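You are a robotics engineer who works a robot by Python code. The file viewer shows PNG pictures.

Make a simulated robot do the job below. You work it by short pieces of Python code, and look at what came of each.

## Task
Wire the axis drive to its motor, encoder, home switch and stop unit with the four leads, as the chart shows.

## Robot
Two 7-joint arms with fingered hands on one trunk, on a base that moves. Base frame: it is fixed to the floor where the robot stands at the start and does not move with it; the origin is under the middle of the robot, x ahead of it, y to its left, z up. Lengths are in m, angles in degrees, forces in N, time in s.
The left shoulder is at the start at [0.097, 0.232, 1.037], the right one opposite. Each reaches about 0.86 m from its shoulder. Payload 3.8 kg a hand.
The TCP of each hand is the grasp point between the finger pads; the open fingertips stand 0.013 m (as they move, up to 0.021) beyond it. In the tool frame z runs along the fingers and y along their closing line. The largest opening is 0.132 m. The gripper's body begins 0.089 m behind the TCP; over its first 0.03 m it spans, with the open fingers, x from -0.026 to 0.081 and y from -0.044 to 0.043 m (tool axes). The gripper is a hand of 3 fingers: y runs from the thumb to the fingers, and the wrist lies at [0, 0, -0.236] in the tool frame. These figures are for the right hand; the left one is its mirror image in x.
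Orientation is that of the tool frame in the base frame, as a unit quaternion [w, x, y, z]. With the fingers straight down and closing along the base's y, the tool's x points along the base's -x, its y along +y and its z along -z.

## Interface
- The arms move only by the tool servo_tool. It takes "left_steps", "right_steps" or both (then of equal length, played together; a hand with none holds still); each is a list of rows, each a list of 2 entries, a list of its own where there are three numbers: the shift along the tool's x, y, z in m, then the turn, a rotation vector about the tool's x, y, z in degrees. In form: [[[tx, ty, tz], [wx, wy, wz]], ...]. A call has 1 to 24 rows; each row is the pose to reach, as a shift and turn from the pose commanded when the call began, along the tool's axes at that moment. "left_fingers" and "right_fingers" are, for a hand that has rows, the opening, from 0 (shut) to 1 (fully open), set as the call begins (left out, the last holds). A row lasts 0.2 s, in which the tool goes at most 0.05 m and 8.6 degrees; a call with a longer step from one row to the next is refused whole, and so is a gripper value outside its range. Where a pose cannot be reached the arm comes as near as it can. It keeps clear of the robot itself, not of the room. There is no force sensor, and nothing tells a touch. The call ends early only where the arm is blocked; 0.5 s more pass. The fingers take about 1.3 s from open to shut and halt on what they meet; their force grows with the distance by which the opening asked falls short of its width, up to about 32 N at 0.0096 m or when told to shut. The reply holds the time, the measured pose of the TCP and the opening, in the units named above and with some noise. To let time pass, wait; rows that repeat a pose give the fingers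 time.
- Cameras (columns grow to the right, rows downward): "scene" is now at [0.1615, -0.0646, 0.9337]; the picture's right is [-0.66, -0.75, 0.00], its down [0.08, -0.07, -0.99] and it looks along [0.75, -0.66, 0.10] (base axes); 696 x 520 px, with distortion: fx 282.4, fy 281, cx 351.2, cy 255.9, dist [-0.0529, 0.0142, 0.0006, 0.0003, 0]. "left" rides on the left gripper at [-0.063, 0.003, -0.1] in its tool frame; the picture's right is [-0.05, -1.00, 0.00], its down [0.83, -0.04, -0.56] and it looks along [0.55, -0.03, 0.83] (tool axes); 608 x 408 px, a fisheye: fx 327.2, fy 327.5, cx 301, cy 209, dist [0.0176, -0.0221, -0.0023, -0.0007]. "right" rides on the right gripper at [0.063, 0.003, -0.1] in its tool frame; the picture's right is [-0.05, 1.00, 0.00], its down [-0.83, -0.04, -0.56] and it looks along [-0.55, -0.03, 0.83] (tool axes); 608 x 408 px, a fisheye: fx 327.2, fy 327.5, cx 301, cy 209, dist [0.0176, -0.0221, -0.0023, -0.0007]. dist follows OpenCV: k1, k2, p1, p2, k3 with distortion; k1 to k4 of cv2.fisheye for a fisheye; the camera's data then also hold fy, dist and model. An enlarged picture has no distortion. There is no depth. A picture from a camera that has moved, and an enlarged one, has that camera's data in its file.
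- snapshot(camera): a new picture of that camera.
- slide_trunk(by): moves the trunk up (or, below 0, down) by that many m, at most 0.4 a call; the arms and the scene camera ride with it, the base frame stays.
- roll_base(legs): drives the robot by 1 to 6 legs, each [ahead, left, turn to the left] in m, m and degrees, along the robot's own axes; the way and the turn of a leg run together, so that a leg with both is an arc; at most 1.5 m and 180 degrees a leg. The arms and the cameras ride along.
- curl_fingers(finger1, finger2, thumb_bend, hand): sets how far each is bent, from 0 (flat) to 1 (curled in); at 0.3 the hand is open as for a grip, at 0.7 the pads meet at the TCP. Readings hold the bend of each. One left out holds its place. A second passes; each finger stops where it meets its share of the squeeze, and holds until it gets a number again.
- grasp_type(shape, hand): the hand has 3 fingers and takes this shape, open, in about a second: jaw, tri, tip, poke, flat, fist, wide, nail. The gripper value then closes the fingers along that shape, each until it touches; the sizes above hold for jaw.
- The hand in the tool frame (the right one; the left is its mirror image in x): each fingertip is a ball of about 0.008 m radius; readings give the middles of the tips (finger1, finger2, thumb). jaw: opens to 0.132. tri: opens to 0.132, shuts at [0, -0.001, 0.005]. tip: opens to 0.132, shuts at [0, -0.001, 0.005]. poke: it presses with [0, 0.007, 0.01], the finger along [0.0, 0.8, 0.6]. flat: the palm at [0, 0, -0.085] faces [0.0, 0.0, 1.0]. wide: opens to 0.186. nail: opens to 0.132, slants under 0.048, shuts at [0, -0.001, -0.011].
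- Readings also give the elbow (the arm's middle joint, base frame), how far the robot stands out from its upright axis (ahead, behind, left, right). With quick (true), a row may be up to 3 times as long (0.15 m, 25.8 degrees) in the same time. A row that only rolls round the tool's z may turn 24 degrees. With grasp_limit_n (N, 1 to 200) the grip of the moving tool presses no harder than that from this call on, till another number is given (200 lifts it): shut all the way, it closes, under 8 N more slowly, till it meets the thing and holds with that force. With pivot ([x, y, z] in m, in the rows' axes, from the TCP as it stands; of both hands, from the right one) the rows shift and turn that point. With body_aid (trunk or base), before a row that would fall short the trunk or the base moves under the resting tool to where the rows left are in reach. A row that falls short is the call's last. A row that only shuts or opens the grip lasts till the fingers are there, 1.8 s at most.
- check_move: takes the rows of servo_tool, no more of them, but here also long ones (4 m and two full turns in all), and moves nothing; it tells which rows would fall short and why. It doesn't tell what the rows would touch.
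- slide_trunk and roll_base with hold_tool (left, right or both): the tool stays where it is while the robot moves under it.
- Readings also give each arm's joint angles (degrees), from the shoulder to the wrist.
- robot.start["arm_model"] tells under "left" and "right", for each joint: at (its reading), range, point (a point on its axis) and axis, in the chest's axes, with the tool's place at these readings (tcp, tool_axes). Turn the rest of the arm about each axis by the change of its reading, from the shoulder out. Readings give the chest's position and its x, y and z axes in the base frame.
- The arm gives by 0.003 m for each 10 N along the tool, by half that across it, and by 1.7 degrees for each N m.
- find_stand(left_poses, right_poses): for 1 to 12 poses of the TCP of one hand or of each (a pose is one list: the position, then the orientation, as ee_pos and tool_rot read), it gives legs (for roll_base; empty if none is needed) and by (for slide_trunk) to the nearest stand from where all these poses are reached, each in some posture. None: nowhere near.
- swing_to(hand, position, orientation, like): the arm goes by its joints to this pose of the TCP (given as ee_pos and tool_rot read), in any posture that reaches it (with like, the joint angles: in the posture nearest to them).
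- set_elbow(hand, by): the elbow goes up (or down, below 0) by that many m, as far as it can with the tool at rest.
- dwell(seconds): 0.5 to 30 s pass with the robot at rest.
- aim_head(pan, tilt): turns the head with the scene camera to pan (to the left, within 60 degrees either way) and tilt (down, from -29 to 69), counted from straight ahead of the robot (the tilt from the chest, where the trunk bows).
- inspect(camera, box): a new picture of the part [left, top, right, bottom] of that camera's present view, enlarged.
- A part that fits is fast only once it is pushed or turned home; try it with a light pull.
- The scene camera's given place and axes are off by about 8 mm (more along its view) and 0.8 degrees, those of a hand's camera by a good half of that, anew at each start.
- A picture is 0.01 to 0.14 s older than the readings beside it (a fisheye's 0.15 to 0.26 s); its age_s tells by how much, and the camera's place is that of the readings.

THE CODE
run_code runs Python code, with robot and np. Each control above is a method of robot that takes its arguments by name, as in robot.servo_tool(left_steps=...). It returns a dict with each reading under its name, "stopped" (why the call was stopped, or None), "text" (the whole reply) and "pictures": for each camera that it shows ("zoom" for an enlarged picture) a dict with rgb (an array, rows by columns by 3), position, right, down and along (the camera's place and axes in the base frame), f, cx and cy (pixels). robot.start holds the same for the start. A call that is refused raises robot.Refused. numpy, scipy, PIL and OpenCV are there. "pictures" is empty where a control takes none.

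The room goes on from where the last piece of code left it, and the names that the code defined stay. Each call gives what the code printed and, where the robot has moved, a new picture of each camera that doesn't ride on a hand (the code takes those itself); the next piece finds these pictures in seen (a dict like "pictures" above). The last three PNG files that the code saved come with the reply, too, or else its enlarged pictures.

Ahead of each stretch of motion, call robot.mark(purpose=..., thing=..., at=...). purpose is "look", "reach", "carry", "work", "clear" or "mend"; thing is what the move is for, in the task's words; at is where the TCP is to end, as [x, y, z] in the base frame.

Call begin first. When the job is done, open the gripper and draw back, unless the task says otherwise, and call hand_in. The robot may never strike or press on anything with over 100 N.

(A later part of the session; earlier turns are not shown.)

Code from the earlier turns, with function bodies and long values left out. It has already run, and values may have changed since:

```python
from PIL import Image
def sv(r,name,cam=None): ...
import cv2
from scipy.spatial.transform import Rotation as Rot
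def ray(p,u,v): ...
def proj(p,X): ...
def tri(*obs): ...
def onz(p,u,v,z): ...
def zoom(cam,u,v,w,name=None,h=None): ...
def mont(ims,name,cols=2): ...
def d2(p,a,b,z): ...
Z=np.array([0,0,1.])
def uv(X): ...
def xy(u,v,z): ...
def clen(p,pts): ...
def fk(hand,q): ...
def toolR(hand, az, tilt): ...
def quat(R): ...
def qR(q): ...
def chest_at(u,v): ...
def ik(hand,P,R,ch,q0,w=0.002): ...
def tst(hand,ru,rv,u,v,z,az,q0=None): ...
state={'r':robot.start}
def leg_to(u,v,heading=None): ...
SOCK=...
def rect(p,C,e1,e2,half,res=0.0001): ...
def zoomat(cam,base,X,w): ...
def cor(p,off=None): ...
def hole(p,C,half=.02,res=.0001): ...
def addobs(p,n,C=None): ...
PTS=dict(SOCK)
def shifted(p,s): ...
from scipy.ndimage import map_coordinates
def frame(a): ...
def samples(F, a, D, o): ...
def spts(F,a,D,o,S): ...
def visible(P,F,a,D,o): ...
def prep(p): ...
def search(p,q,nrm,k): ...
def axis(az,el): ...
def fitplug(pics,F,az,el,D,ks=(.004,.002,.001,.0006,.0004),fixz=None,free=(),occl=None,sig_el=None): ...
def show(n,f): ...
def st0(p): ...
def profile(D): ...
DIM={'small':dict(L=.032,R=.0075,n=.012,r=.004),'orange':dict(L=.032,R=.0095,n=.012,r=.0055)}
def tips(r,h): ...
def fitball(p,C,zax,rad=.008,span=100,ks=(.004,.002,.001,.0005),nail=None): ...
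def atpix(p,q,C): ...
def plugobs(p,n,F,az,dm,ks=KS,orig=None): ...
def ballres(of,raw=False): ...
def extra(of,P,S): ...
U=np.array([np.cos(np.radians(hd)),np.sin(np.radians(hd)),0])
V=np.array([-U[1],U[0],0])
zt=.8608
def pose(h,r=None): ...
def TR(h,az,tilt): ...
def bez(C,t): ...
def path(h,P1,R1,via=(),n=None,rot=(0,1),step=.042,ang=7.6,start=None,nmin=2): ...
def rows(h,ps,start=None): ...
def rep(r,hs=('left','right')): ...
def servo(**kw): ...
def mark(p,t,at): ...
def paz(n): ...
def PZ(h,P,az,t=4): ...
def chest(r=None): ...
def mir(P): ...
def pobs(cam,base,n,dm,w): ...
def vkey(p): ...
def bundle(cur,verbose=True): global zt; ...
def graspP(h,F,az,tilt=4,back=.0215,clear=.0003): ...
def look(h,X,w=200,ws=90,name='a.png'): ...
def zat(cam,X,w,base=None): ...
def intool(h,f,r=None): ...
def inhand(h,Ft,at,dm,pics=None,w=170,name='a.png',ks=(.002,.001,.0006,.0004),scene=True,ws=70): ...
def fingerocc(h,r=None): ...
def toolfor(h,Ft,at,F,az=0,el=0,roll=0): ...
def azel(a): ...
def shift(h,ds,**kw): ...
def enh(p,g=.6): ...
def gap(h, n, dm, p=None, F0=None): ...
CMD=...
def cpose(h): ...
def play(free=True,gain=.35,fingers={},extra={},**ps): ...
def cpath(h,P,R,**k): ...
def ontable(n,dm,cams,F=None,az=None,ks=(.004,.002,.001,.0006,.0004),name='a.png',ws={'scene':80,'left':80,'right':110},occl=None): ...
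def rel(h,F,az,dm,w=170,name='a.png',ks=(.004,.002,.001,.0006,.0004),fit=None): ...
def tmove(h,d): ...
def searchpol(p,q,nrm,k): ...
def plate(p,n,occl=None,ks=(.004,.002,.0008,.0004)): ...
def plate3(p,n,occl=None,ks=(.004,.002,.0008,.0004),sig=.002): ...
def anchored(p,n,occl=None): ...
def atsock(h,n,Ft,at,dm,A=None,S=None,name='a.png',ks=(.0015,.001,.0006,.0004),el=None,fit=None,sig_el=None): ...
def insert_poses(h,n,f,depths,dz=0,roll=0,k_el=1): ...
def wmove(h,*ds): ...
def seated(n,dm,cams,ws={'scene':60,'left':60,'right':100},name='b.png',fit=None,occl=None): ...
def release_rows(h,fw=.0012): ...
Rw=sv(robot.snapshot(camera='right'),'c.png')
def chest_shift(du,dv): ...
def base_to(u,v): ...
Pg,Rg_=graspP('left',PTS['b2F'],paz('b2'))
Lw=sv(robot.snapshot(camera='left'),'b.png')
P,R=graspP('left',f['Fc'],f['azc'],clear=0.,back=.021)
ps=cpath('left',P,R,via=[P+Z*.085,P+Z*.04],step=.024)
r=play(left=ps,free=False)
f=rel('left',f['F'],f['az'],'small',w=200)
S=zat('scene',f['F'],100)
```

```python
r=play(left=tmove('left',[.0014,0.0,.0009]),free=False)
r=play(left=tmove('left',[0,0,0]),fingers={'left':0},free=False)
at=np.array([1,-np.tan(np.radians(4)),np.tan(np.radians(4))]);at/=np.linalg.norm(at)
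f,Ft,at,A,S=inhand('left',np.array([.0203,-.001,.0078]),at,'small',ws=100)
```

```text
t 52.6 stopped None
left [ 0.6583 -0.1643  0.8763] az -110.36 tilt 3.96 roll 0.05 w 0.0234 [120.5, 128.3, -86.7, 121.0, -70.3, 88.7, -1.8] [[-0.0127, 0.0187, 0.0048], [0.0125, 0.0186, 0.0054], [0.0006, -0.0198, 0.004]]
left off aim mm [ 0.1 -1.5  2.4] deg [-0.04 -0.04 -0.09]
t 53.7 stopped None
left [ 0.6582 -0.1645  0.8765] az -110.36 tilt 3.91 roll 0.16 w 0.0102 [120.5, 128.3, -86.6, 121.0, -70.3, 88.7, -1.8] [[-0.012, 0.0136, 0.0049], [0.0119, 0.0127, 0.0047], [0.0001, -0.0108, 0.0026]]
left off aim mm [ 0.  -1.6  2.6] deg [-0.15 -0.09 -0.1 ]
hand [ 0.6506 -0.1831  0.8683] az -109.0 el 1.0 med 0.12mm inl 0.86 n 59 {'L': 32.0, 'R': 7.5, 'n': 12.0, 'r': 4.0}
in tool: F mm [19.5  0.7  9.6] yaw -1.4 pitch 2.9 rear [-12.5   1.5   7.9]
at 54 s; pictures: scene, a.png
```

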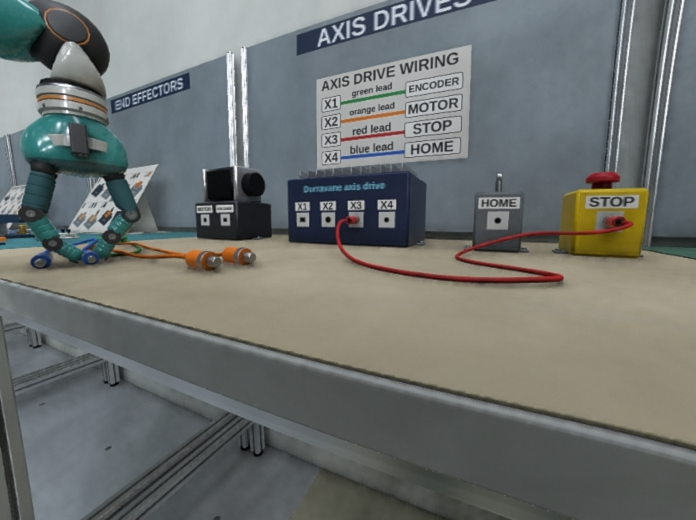

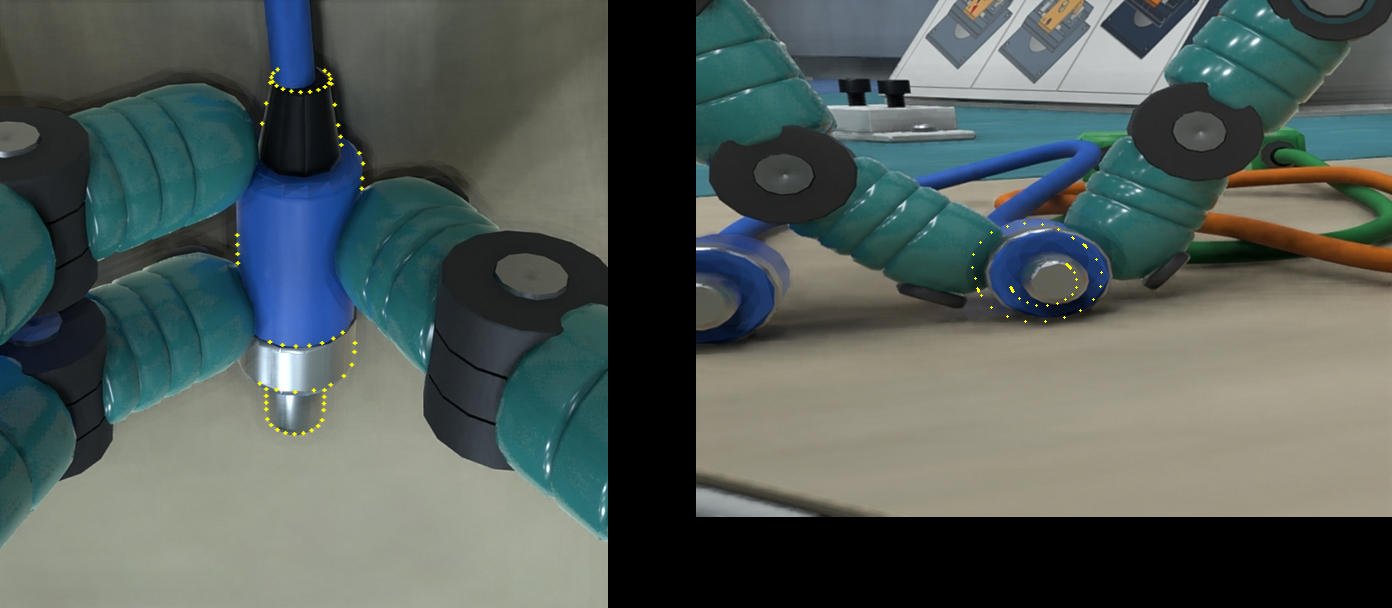

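```python
CMD['left']=(CMD['left'][0]+xy(0,-.001,.0012),CMD['left'][1])
Ft=np.array([.0205,0.,.0092]);at=np.array([1,-np.tan(np.radians(4)),np.tan(np.radians(4.5))]);at/=np.linalg.norm(at)
P,R=toolfor('left',Ft,at,SOCK['X4']-U*.022);P0=CMD['left'][0]
mark('carry','blue lead',P+U*.022)
ps=cpath('left',P,R,via=[P0+Z*.16,xy(.80,-.36,1.02),P-U*.08+Z*.01],rot=(.12,.9),step=.032);print(len(ps))
c=robot.check_move(left_steps=rows('left',ps,CMD['left']));print(c['text'])
if 'every row is in reach' in c['text']:
    r=play(left=ps)
    f,Ft,at,A,S=atsock('left','X4',Ft,at,'small',ks=(.0025,.0015,.001,.0006,.0004))
```

```text
21
every row is in reach
left fingertips at the last pose, as now bent (base frame): [[0.676, -0.777, 0.912], [0.697, -0.788, 0.914], [0.698, -0.761, 0.915]]
t 58.4 stopped None
left [ 0.9451 -0.4243  0.9177] az -3.95 tilt 4.53 roll 0.17 w 0.0105 [128.5, 61.5, -80.3, 75.6, -79.3, 92.9, 128.7] [[-0.0124, 0.0129, 0.0049], [0.0117, 0.0112, 0.0051], [0.0001, -0.0108, 0.0026]]
left off aim mm [-0.2 -0.3 -1.3] deg [-0.17  0.03 -0.04]
left plate seen off by mm [-2.5  0.3 -0.9] inl 0.99
scene plate seen off by mm [-0.6 -0.4  0.1] inl 0.98
both [ 0.9672 -0.4259  0.9117] az -0.6 el 1.7 med 0.11mm inl 0.68 n 108 {'L': 32.0, 'R': 7.5, 'n': 12.0, 'r': 4.0}
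in tool: F mm [19.  -0.1  8.4] yaw -3.4 pitch 2.8 rear [-12.9   1.8   6.9]
tip-socket mm [-9.21 -0.6   0.58]
at 59 s; pictures: scene, a.png
```

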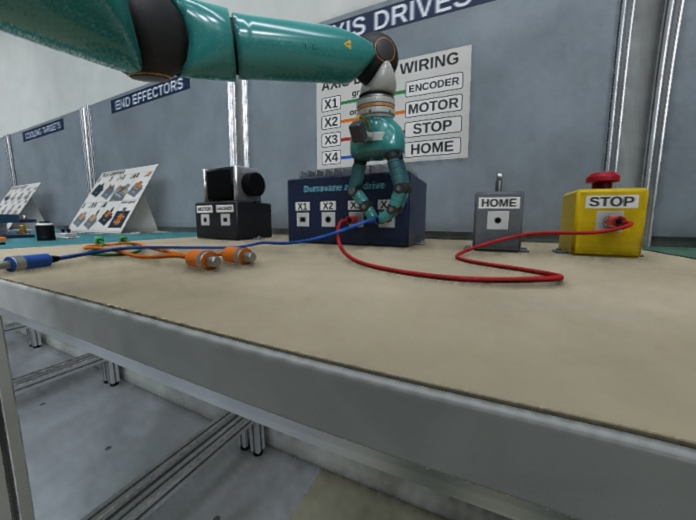

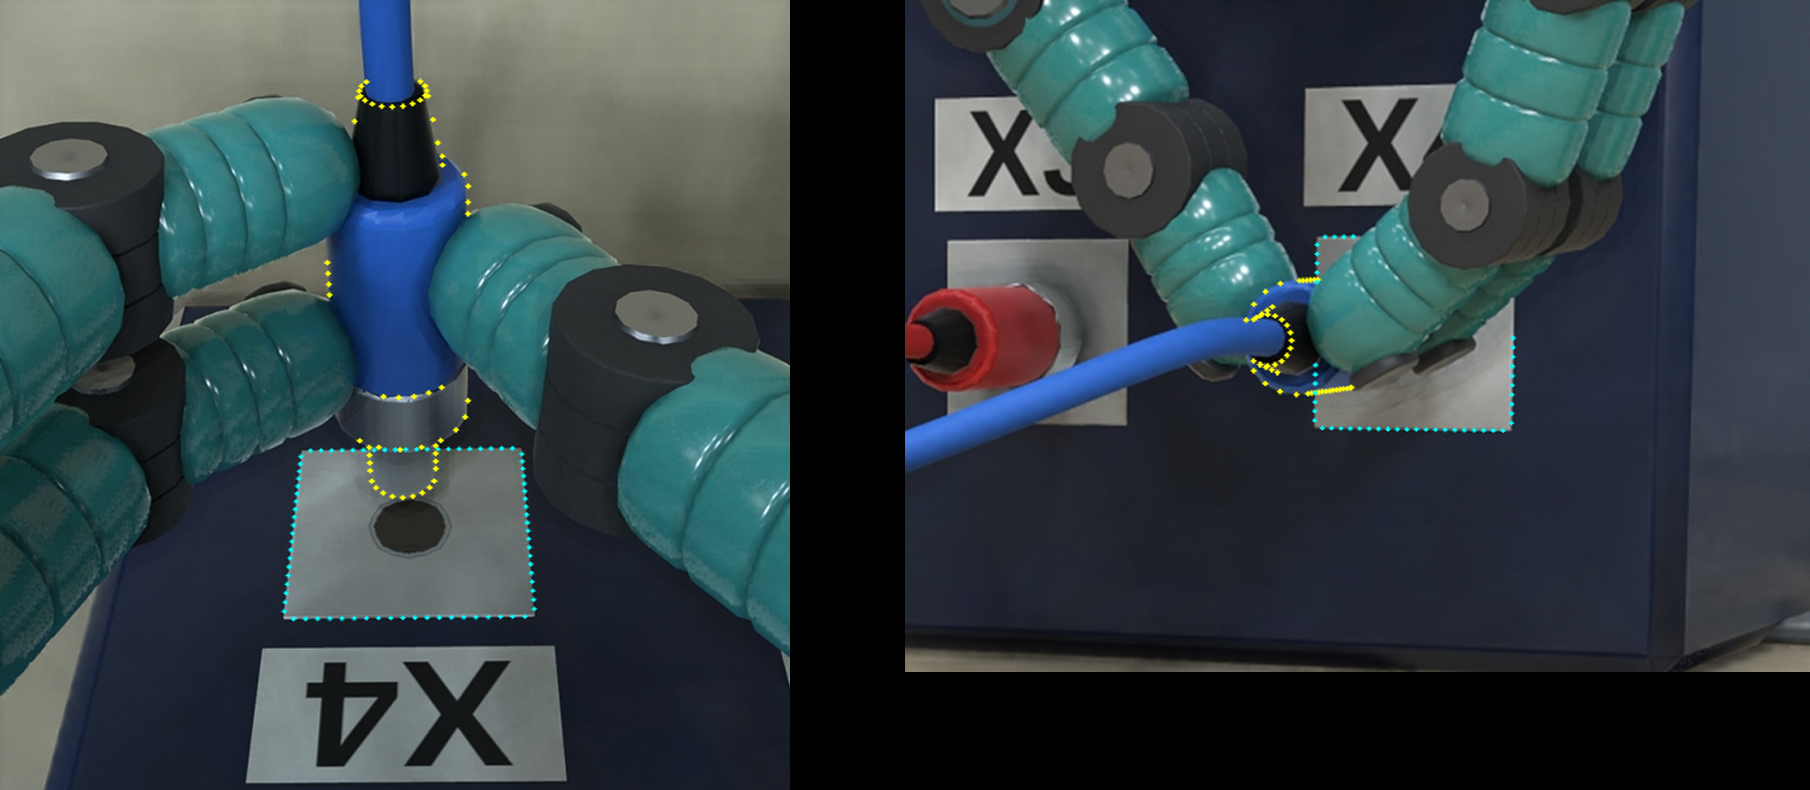

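```python
def insert_poses(h,n,f,depths,dz=0,roll=0,el=0,az=0):
    P,R=CMD[h];tip=f['F']+f['a']*.012;tgt=axis(np.radians(az),np.radians(el))
    rv=np.cross(f['a'],tgt);Rc=(Rot.from_rotvec(U*np.radians(roll))*Rot.from_rotvec(rv)).as_matrix()
    lever=R@(f['Ft']+f['at']*.012)
    return [(P+lever+(SOCK[n]+U*d+Z*dz-tip)-Rc@lever,Rc@R) for d in depths]
ps=insert_poses('left','X4',f,[-.005,-.002,.002,.006,.010,.0135,.016,.0175,.0175],el=1.5,az=-.6)
mark('work','blue lead',ps[-1][0]-U*.005)
r=play(left=ps,free=False)
def gap(h,n,dm,p=None):
    p=p or zat(h,SOCK[n]-U*.008,130);oc=fingerocc(h);pc=cor(p);R=DIM[dm]['R'];lab=prep(p)
    # top edge of the plate and bottom edge of the label, right above the plug
    g=np.arange(.006,.026,.00005);mn=cv2.GaussianBlur(p['rgb'].min(2).astype(np.float32),(0,0),1)
    pr=np.mean([map_coordinates(mn,proj(pc,SOCK[n]+Z*g[:,None]+V*v)[:,::-1].T,order=1) for v in(-.002,0,.002)],0);d=np.gradient(pr)
    k=int(.0045/.00005);s=[d[max(0,i+k-12):i+k+12].max()-d[i] if i+k+12<len(d) else -1 for i in range(len(d))];i=int(np.argmax(s));dz=g[i]-.014
    o=pc['position'];X=SOCK[n]+Z*g[i];dirn=(X-o)/np.linalg.norm(X-o);sh=Z*dz;sh=sh-dirn*(sh@dirn)
    C=SOCK[n]+sh;g=np.arange(-.004,.016,.00005);sc=[]
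    for ph in np.radians([-12,-6,0,6,12]):
        q=proj(pc,C-U*(g[:,None]+.0083)+(R+.0003)*(Z*np.cos(ph)+V*np.sin(ph)));sc.append(np.stack([map_coordinates(lab[...,j],[q[:,1],q[:,0]],order=1) for j in(1,2)],-1)-128)
    c=np.mean(sc,0);ref=np.median(c[-60:],0);s=c@ref/(ref@ref);i=np.where(s<.6)[0].max();gg=np.interp(.6,s[i:i+2],g[i:i+2])
    print('gap mm %.2f (plate edge off %.1f)'%(gg*1000,dz*1000));return gg,p
g1,p1=gap('left','X4','small');Rz=zat('right',SOCK['X4']-U*.01+Z*.02,70);mont([enh(p1),enh(Rz)],'a.png')
```

```text
t 60.5 stopped None
left [ 0.9671 -0.424   0.9183] az -4.21 tilt 3.62 roll -0.20 w 0.0102 [128.8, 56.7, -80.7, 65.8, -79.9, 94.5, 123.3] [[-0.0121, 0.0127, 0.004], [0.0117, 0.0111, 0.0046], [0.0001, -0.0108, 0.0026]]
left off aim mm [-4.8 -0.6  0.2] deg [ 0.26 -0.68  0.2 ]
gap mm 0.66 (plate edge off -1.1)
at 61 s; pictures: scene, a.png
```

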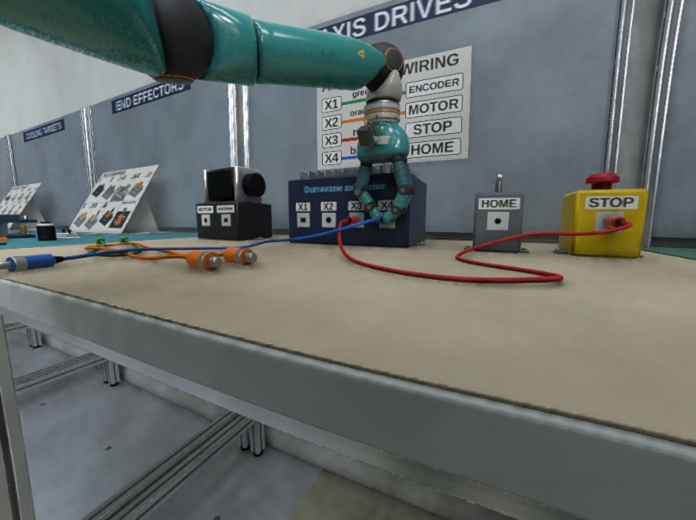

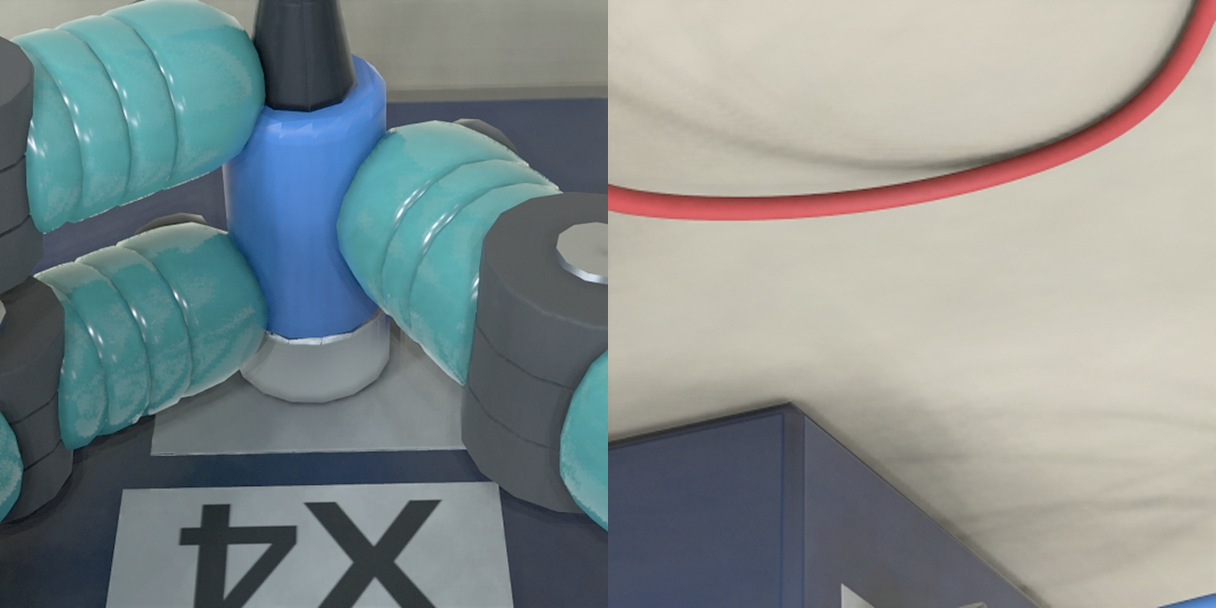

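```python
r=play(left=wmove('left',(-.004,0,0),(-.0075,0,0)),free=False)
g2,p2=gap('left','X4','small');mont([enh(p1),enh(p2)],'a.png')
Lw=sv(robot.snapshot(camera='left'),'b.png');Lw['cam']='left'
S=zoom('scene',50,258,100,'c.png');S['cam']='scene'
```

```text
t 61.3 stopped None
left [ 0.9651 -0.4229  0.9186] az -4.22 tilt 4.31 roll -0.25 w 0.0102 [130.1, 57.8, -82.8, 67.8, -78.8, 92.9, 124.3] [[-0.012, 0.0121, 0.0044], [0.0117, 0.0111, 0.0046], [0.0001, -0.0108, 0.0026]]
left off aim mm [0.6 0.5 0.5] deg [0.31 0.01 0.2 ]
gap mm 0.94 (plate edge off -1.0)
at 61 s; pictures: scene, a.png, b.png, c.png
```

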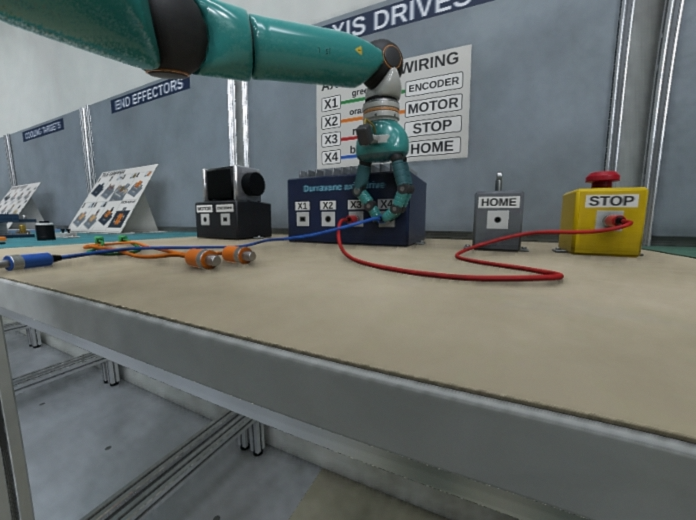

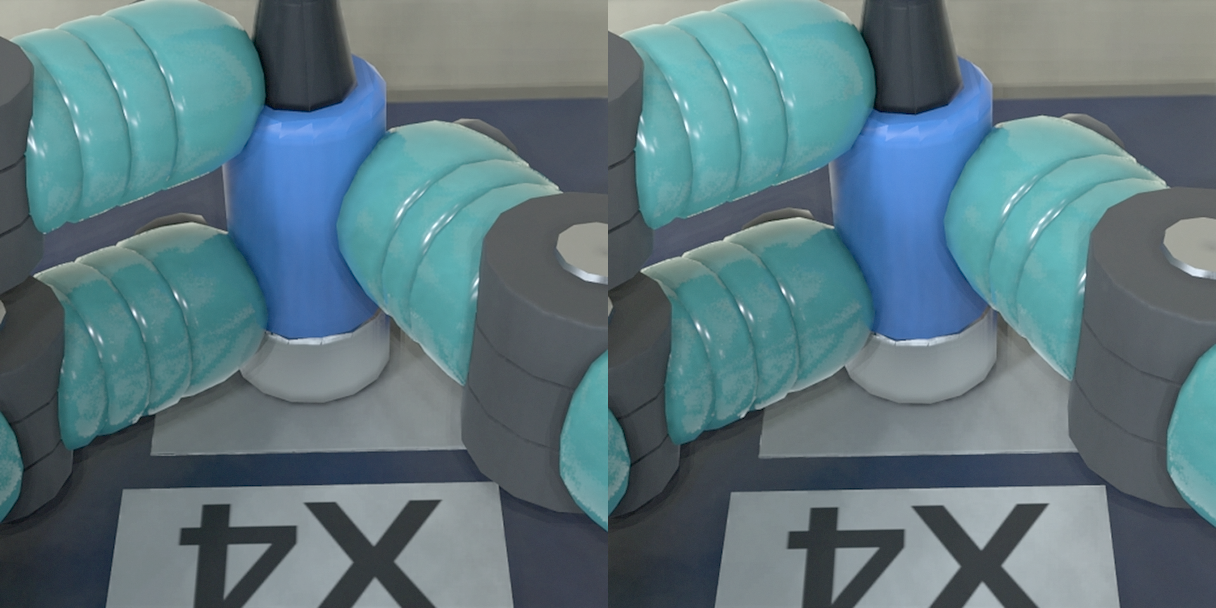

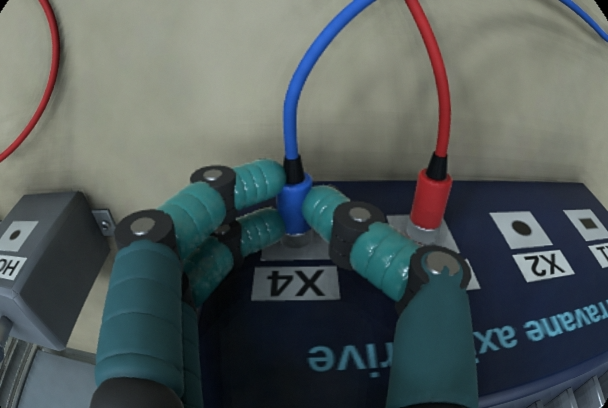

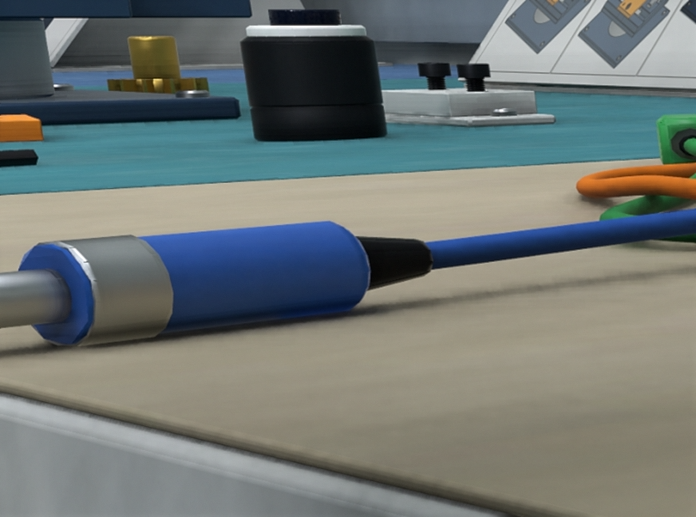

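```python
F0=onz(cor(S),55,295,zt+.0078);B0=onz(cor(S),345,270,zt+.009);print(uv(F0),uv(B0),np.linalg.norm(F0-B0))
d=uv(F0-B0);fb=fitplug([S],F0,np.degrees(np.arctan2(d[1],d[0])),-2,DIM['small'],ks=(.004,.002,.001,.0006,.0004));show('b1',fb)
Rb3=zat('right',fb['F'],60);mont([fb['ims'][0],Rb3],'a.png')
Pg,Rg_=graspP('left',fb['F'],fb['az'],clear=0.,back=.021)
up=release_rows('left');ps=path('left',Pg+Z*.05,Rg_,start=up[-1],via=[xy(.88,-.40,1.0),Pg+Z*.14],rot=(.05,.92),step=.045,ang=8.3);print(len(ps))
q=np.array(state['r']['left_joint angles'])
for i,(P,R) in enumerate(ps):
    q,e,a_,el=ik('left',P,R,chest(),q)
    if i%4==0 or i==len(ps)-1: print(np.round(q),round(e,4),uv(el))
```

```text
[ 0.5923 -0.1681  0.8687] [ 0.618  -0.1813  0.8699] 0.02888068403950776
b1 [ 0.5875 -0.1774  0.8694] az 147.9 el -3.6 med 0.07mm inl 0.81 n 67 {'L': 32.0, 'R': 7.5, 'n': 12.0, 'r': 4.0}
24
[132.  60. -82.  71. -77.  95. 126.] 0.0 [ 0.6914 -0.2534  1.1262]
[136.  72. -82.  88. -74.  98. 155.] 0.0 [ 0.6503 -0.2016  1.1444]
[ 167.   78. -126.   92.  -55.   89.  169.] 0.0173 [ 0.5823 -0.186   1.2177]
[ 167.   74. -143.   74.  -40.  100.  169.] 0.0713 [ 0.5943 -0.1986  1.2199]
[ 167.   87. -144.   65.  -44.  111.  169.] 0.1198 [ 0.5577 -0.1467  1.1865]
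[ 150.   98. -144.   50.  -38.  112.  169.] 0.1761 [ 0.5304 -0.1061  1.1261]
[ 143.  101. -144.   50.  -35.  112.  169.] 0.1676 [ 0.5179 -0.0968  1.1105]
at 61 s; pictures: a.png
```

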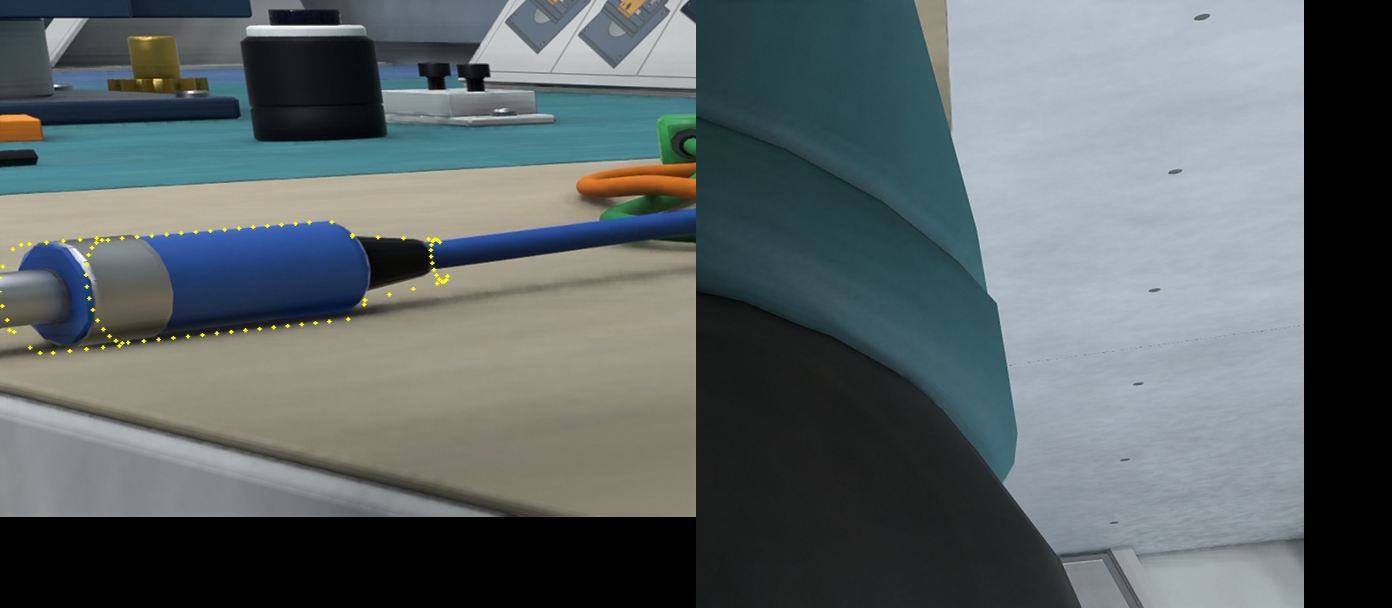

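```python
for a0 in(-170,-160):
    fb=fitplug([S],onz(cor(S),52,295,zt+.008),a0,-3,DIM['small'],ks=(.002,.001,.0006,.0004));show('b1',fb)
Image.fromarray(fb['ims'][0]).save('a.png')
Pg,Rg_=graspP('left',fb['F'],fb['az'],clear=0.,back=.021)
up=release_rows('left');ps=path('left',Pg+Z*.05,Rg_,start=up[-1],via=[xy(.88,-.40,1.0),Pg+Z*.14],rot=(.03,.95),step=.045,ang=8.4);print(len(ps))
q=np.array(state['r']['left_joint angles'])
for i,(P,R) in enumerate(ps):
    q,e,a_,el=ik('left',P,R,chest(),q)
    if i%4==0 or i==len(ps)-1: print(np.round(q),round(e,4),uv(el))
```

```text
b1 [ 0.5882 -0.184   0.87  ] az -165.6 el 0.2 med 0.09mm inl 0.71 n 85 {'L': 32.0, 'R': 7.5, 'n': 12.0, 'r': 4.0}
b1 [ 0.5883 -0.1837  0.87  ] az -165.7 el 0.2 med 0.07mm inl 0.66 n 86 {'L': 32.0, 'R': 7.5, 'n': 12.0, 'r': 4.0}
24
[132.  60. -82.  71. -77.  95. 126.] 0.0 [ 0.6913 -0.2534  1.1262]
[132.  73. -78.  87. -74.  98. 104.] 0.0 [ 0.6485 -0.1937  1.1339]
[131.  87. -73. 100. -68. 101.  73.] 0.0 [ 0.5926 -0.1415  1.1313]
[129. 100. -70. 109. -63. 104.  38.] 0.0 [ 0.5271 -0.1047  1.1261]
[128. 114. -70. 116. -60. 107.  -0.] 0.0 [ 0.4525 -0.084   1.1192]
[129. 128. -75. 123. -62. 108. -42.] 0.0 [ 0.3736 -0.0807  1.1046]
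[128. 133. -81. 127. -66. 103. -52.] 0.0 [ 0.3468 -0.084   1.0981]
at 61 s; pictures: a.png
```

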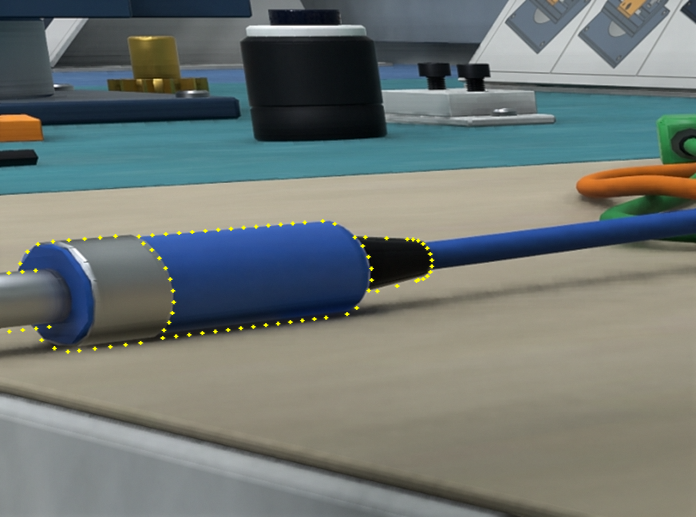

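```python
Fb=onz(cor(S),*proj(cor(S),fb['F'])[0],zt+.0082);print(uv(Fb))
Pg,Rg_=graspP('left',Fb,fb['az'],clear=0.,back=.021)
up=release_rows('left');ps=path('left',Pg+Z*.05,Rg_,start=up[-1],via=[xy(.88,-.40,1.0),Pg+Z*.14],rot=(.03,.95),step=.045,ang=8.4)
c=robot.check_move(left_steps=rows('left',(up+ps)[::2]+[ps[-1]],CMD['left']));print(len(ps),c['text'])
if 'every row is in reach' in c['text']:
    mark('clear','blue lead',up[-1][0]);r=play(left=up,fingers={'left':.19},free=False)
    mark('reach','blue lead',Pg);r=play(left=ps,gain=.5)
    Lw=sv(robot.snapshot(camera='left'),'b.png');Lw['cam']='left'
    f=rel('left',Fb,fb['az'],'small',w=170,ks=(.006,.004,.002,.001,.0006,.0004))
```

```text
[ 0.5903 -0.1748  0.8691]
24 every row is in reach
left fingertips at the last pose, as now bent (base frame): [[0.504, -0.393, 0.92], [0.48, -0.389, 0.922], [0.488, -0.413, 0.922]]
t 62.6 stopped None
left [ 0.9578 -0.4228  0.9387] az -4.07 tilt 4.45 roll -0.16 w 0.0269 [131.9, 58.9, -82.2, 68.8, -78.1, 95.0, 124.9] [[-0.0117, 0.0193, 0.005], [0.0123, 0.02, 0.0053], [0.0006, -0.0207, 0.0039]]
left off aim mm [ 1.2  0.6 -1.4] deg [0.23 0.15 0.06]
t 67.9 stopped None
left [ 0.6134 -0.1678  0.9256] az -165.57 tilt 3.92 roll 0.13 w 0.0270 [124.7, 133.3, -78.9, 125.3, -66.3, 101.7, -54.2] [[-0.0117, 0.0193, 0.005], [0.0123, 0.02, 0.0053], [0.0006, -0.0207, 0.0039]]
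left off aim mm [2.4 1.7 0.9] deg [-0.12 -0.08 -0.13]
free [ 0.5912 -0.1687  0.8689] az -168.5 el 0.0 med 0.08mm inl 0.84 n 105 {'L': 32.0, 'R': 7.5, 'n': 12.0, 'r': 4.0}
in tool: F mm [17.8  4.6 58.1] yaw 2.9 pitch 3.9 rear [-14.1   3.   55.9]
on bench [ 0.5913 -0.1686  0.869 ] az -168.5 el 0.0 med 0.08mm inl 0.84 n 105 {'L': 32.0, 'R': 7.5, 'n': 12.0, 'r': 4.0}
in tool: F mm [17.7  4.6 58. ] yaw 2.9 pitch 3.9 rear [-14.2   3.   55.8]
by aim [ 0.5901 -0.1696  0.8686] -168.5335762179849
at 68 s; pictures: scene, b.png, a.png
```

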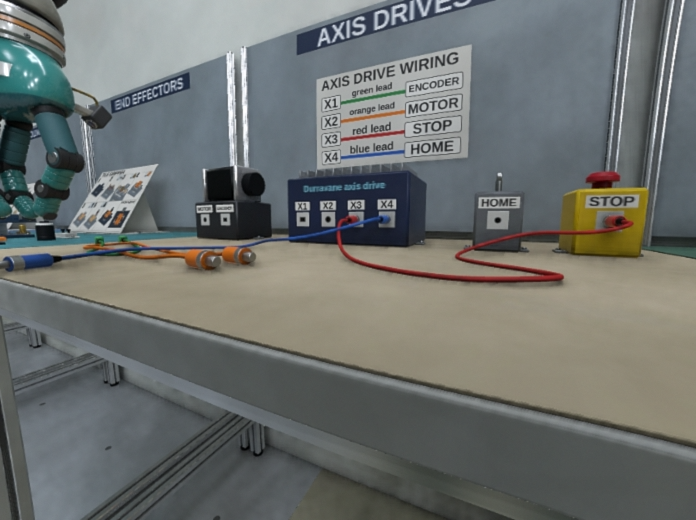

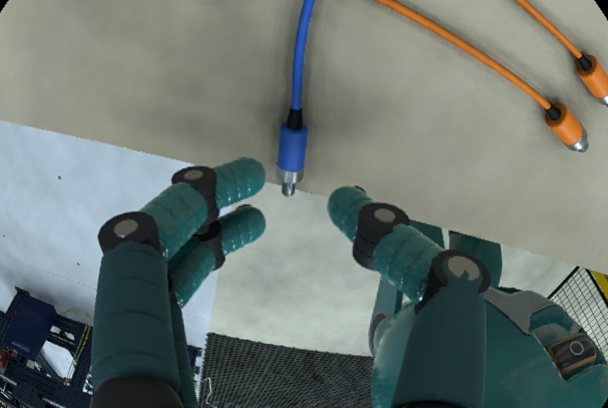

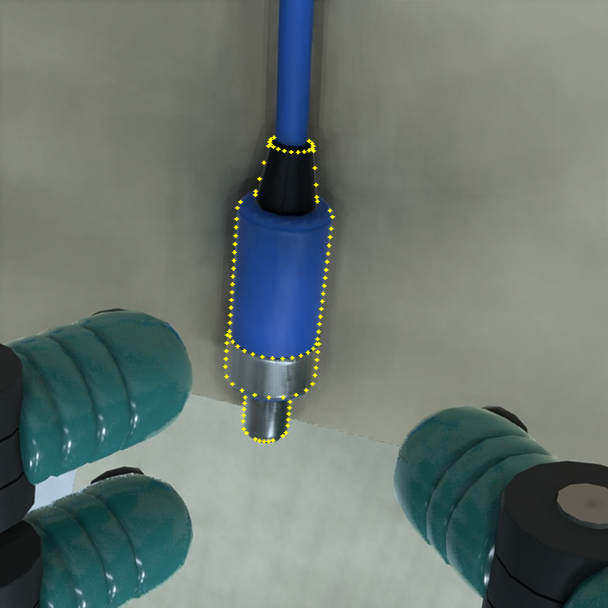

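```python
def down_and_grip(h,f,dm,back=.0202,want=(.0188,.0203),clear=0.):
    P,R=graspP(h,f['Fc'],f['azc'],clear=clear,back=back)
    r=play(**{h:cpath(h,P,R,via=[P+Z*.03,P+Z*.02],step=.018)},free=False)
    g=rel(h,f['F'],f['az'],dm,w=200,name='b.png');Pm,Rm=pose(h);Ft=Rm.T@(g['F']-Pm)
    if want[0]<=abs(Ft[0])<=want[1] and abs(Ft[1])<.0022:
        play(**{h:tmove(h,[0,0,0])},fingers={h:0},free=False);return True,Ft
    return False,Ft
ok,Ft=down_and_grip('left',f,'small');print(ok)
if ok:
    at=np.array([1,-np.tan(np.radians(3)),np.tan(np.radians(4))]);at/=np.linalg.norm(at)
    f,Ft,at,A,S=inhand('left',Ft,at,'small',ws=100)
```

```text
t 69.1 stopped None
left [ 0.6088 -0.1653  0.8744] az -168.44 tilt 4.06 roll 0.25 w 0.0267 [120.7, 134.9, -85.8, 128.9, -71.3, 92.4, -58.5] [[-0.0127, 0.0201, 0.0034], [0.0123, 0.02, 0.0053], [0.0006, -0.0207, 0.0039]]
left off aim mm [-1.4  0.2 -0.3] deg [-0.24  0.06 -0.09]
free [ 0.5924 -0.167   0.8657] az -168.8 el 0.0 med 0.08mm inl 0.86 n 103 {'L': 32.0, 'R': 7.5, 'n': 12.0, 'r': 4.0}
in tool: F mm [15.7  1.6  9.8] yaw 0.3 pitch 4.1 rear [-16.2   1.4   7.6]
on bench [ 0.5948 -0.1664  0.8685] az -168.8 el 0.0 med 0.08mm inl 0.86 n 103 {'L': 32.0, 'R': 7.5, 'n': 12.0, 'r': 4.0}
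in tool: F mm [13.5  1.6  6.9] yaw 0.3 pitch 4.1 rear [-18.4   1.5   4.6]
by aim [ 0.5963 -0.1666  0.8688] -168.84475470810816
False
at 69 s; pictures: scene, b.png
```

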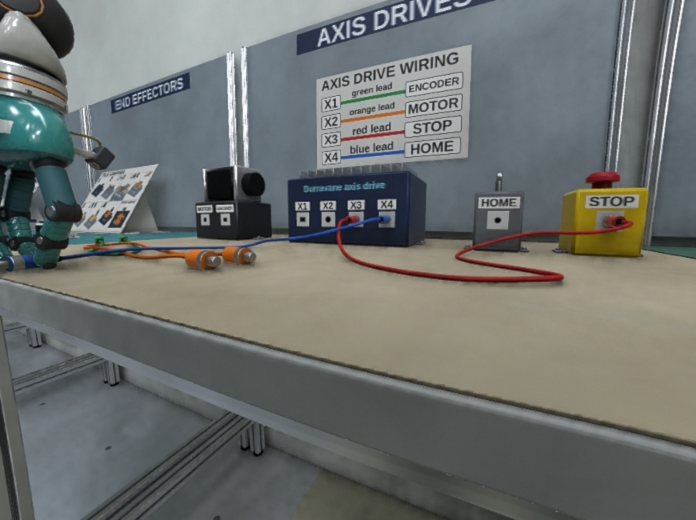

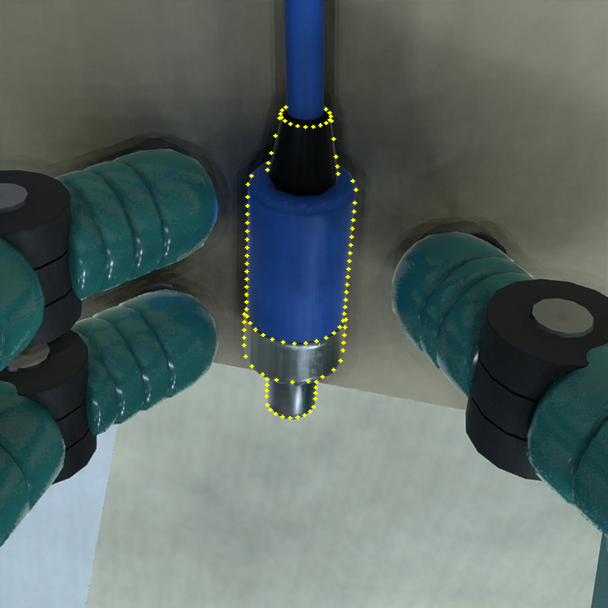

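```python
r=play(left=tmove('left',[-.003,.001,-.001])+tmove('left',[-.0047,.0014,-.0003]),free=False)
g=rel('left',f['F'],f['az'],'small',w=200,name='b.png')
```

```text
t 69.9 stopped None
left [ 0.6128 -0.1626  0.8753] az -168.44 tilt 4.06 roll 0.25 w 0.0263 [120.5, 134.2, -85.7, 128.0, -71.4, 92.4, -58.6] [[-0.0121, 0.0196, 0.0048], [0.0123, 0.02, 0.0053], [0.0006, -0.0207, 0.0039]]
left off aim mm [-1.8  0.5  0.6] deg [-0.24  0.06 -0.09]
free [ 0.5916 -0.1685  0.8684] az -168.4 el -0.0 med 0.08mm inl 0.86 n 98 {'L': 32.0, 'R': 7.5, 'n': 12.0, 'r': 4.0}
in tool: F mm [21.4 -1.5  8.4] yaw -0.0 pitch 4.1 rear [-10.5  -1.5   6.1]
on bench [ 0.5922 -0.1684  0.8691] az -168.4 el -0.0 med 0.08mm inl 0.86 n 98 {'L': 32.0, 'R': 7.5, 'n': 12.0, 'r': 4.0}
in tool: F mm [20.8 -1.5  7.7] yaw -0.0 pitch 4.1 rear [-11.1  -1.5   5.4]
by aim [ 0.594  -0.1689  0.8685] -168.4962256572724
at 70 s; pictures: scene, b.png
```

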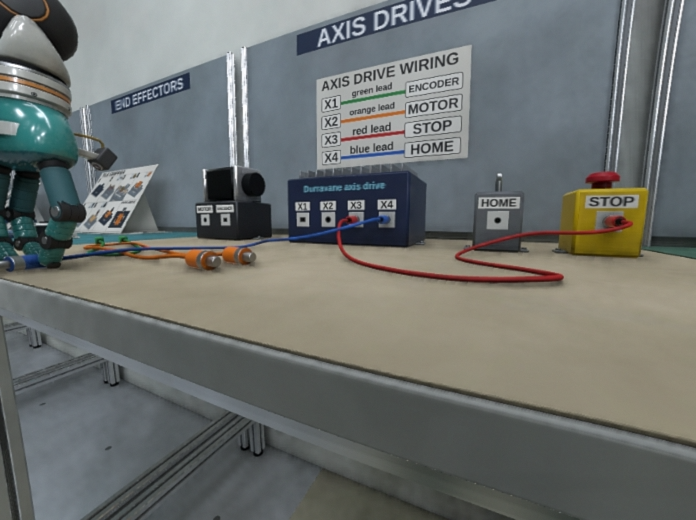

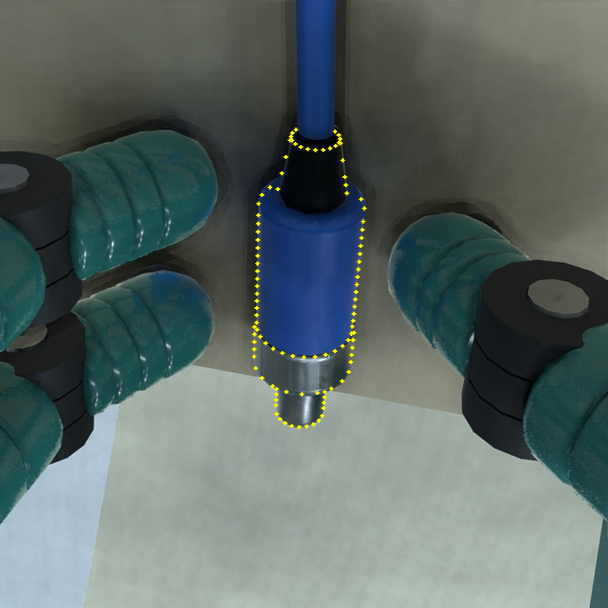

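```python
r=play(left=tmove('left',[.0014,-.0008,0]),free=False)
r=play(left=tmove('left',[0,0,0]),fingers={'left':0},free=False)
at=np.array([1,-np.tan(np.radians(3)),np.tan(np.radians(4))]);at/=np.linalg.norm(at)
f,Ft,at,A,S=inhand('left',np.array([.0198,0,.008]),at,'small',ws=100)
```

```text
t 70.4 stopped None
left [ 0.6126 -0.1654  0.8755] az -168.45 tilt 3.82 roll 0.16 w 0.0264 [122.3, 134.3, -86.7, 128.3, -71.7, 93.1, -58.2] [[-0.013, 0.0217, 0.0049], [0.0123, 0.02, 0.0053], [0.0006, -0.0207, 0.0039]]
left off aim mm [-0.8 -1.1  0.7] deg [-0.16 -0.18 -0.09]
t 71.7 stopped None
left [ 0.6144 -0.1643  0.8773] az -168.32 tilt 3.73 roll 0.40 w 0.0088 [122.4, 134.3, -86.5, 128.3, -71.8, 93.3, -58.1] [[-0.0118, 0.0118, 0.0064], [0.0119, 0.0138, 0.0058], [0.0001, -0.0162, 0.0051]]
left off aim mm [ 1.1 -0.1  2.5] deg [-0.39 -0.27 -0.21]
hand [ 0.5931 -0.1681  0.8696] az -169.8 el 0.8 med 0.07mm inl 0.80 n 74 {'L': 32.0, 'R': 7.5, 'n': 12.0, 'r': 4.0}
in tool: F mm [21.1  0.6  9.1] yaw 1.4 pitch 3.0 rear [-10.9  -0.2   7.4]
at 72 s; pictures: scene, a.png
```

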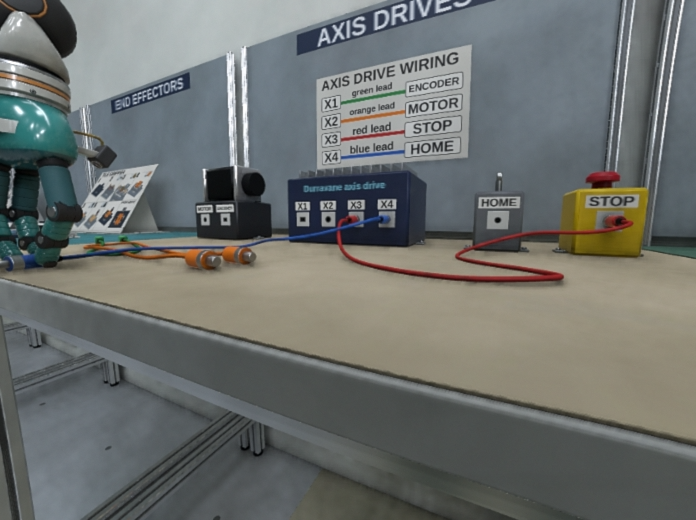

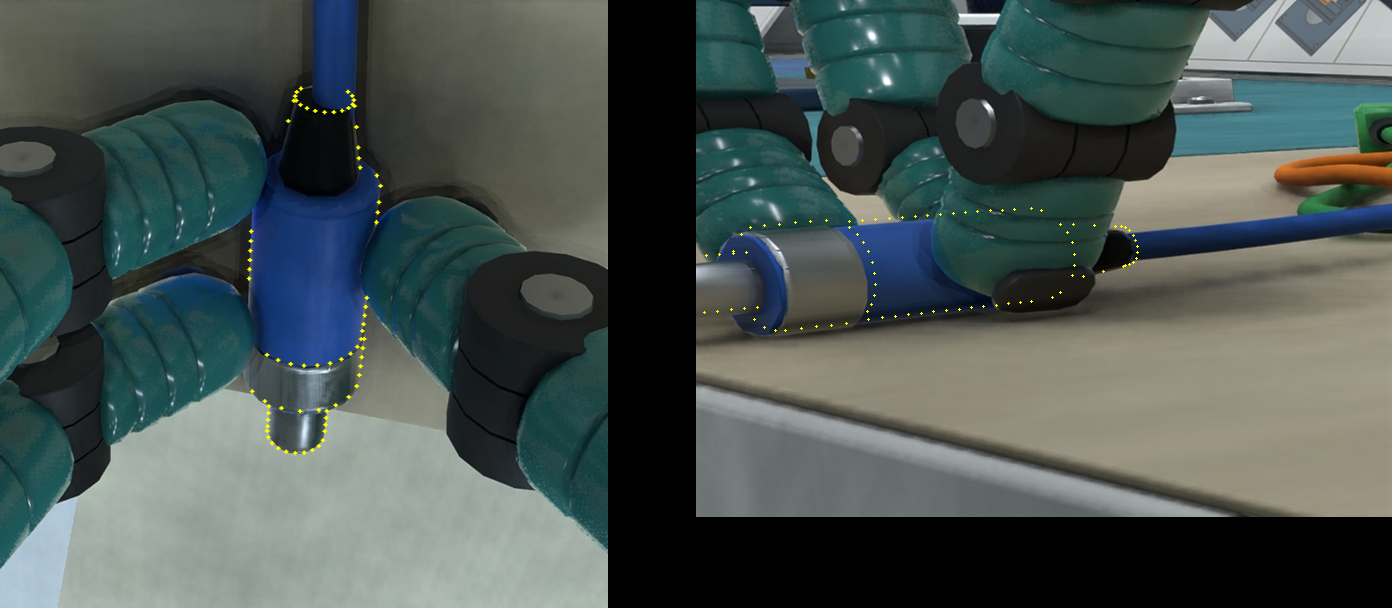

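```python
mark('carry','blue lead',SOCK['HOME']-U*.02)
P0,R0_=CMD['left']
r=play(left=cpath('left',P0+Z*.035+U*.012-V*.004,TR('left',-164,4),via=[P0+Z*.02],step=.014),gain=.5)
f,Ft,at,A,S=inhand('left',Ft,np.array([1,-.05,.07]),'small',ws=100,ks=(.003,.002,.001,.0006,.0004))
```

```text
t 73.2 stopped None
left [ 0.6255 -0.1707  0.9105] az -164.19 tilt 3.92 roll 0.18 w 0.0087 [122.8, 131.3, -80.3, 124.7, -67.6, 98.6, -52.4] [[-0.0116, 0.0112, 0.0057], [0.0122, 0.011, 0.0036], [0.0004, -0.0137, 0.0035]]
left off aim mm [ 0.2 -2.4  0.7] deg [-0.19 -0.08  0.19]
hand [ 0.6042 -0.1749  0.9024] az -163.9 el -1.1 med 0.05mm inl 0.88 n 58 {'L': 32.0, 'R': 7.5, 'n': 12.0, 'r': 4.0}
in tool: F mm [21.1  1.7  9.5] yaw -0.3 pitch 5.0 rear [-10.8   1.9   6.7]
at 73 s; pictures: scene, a.png
```

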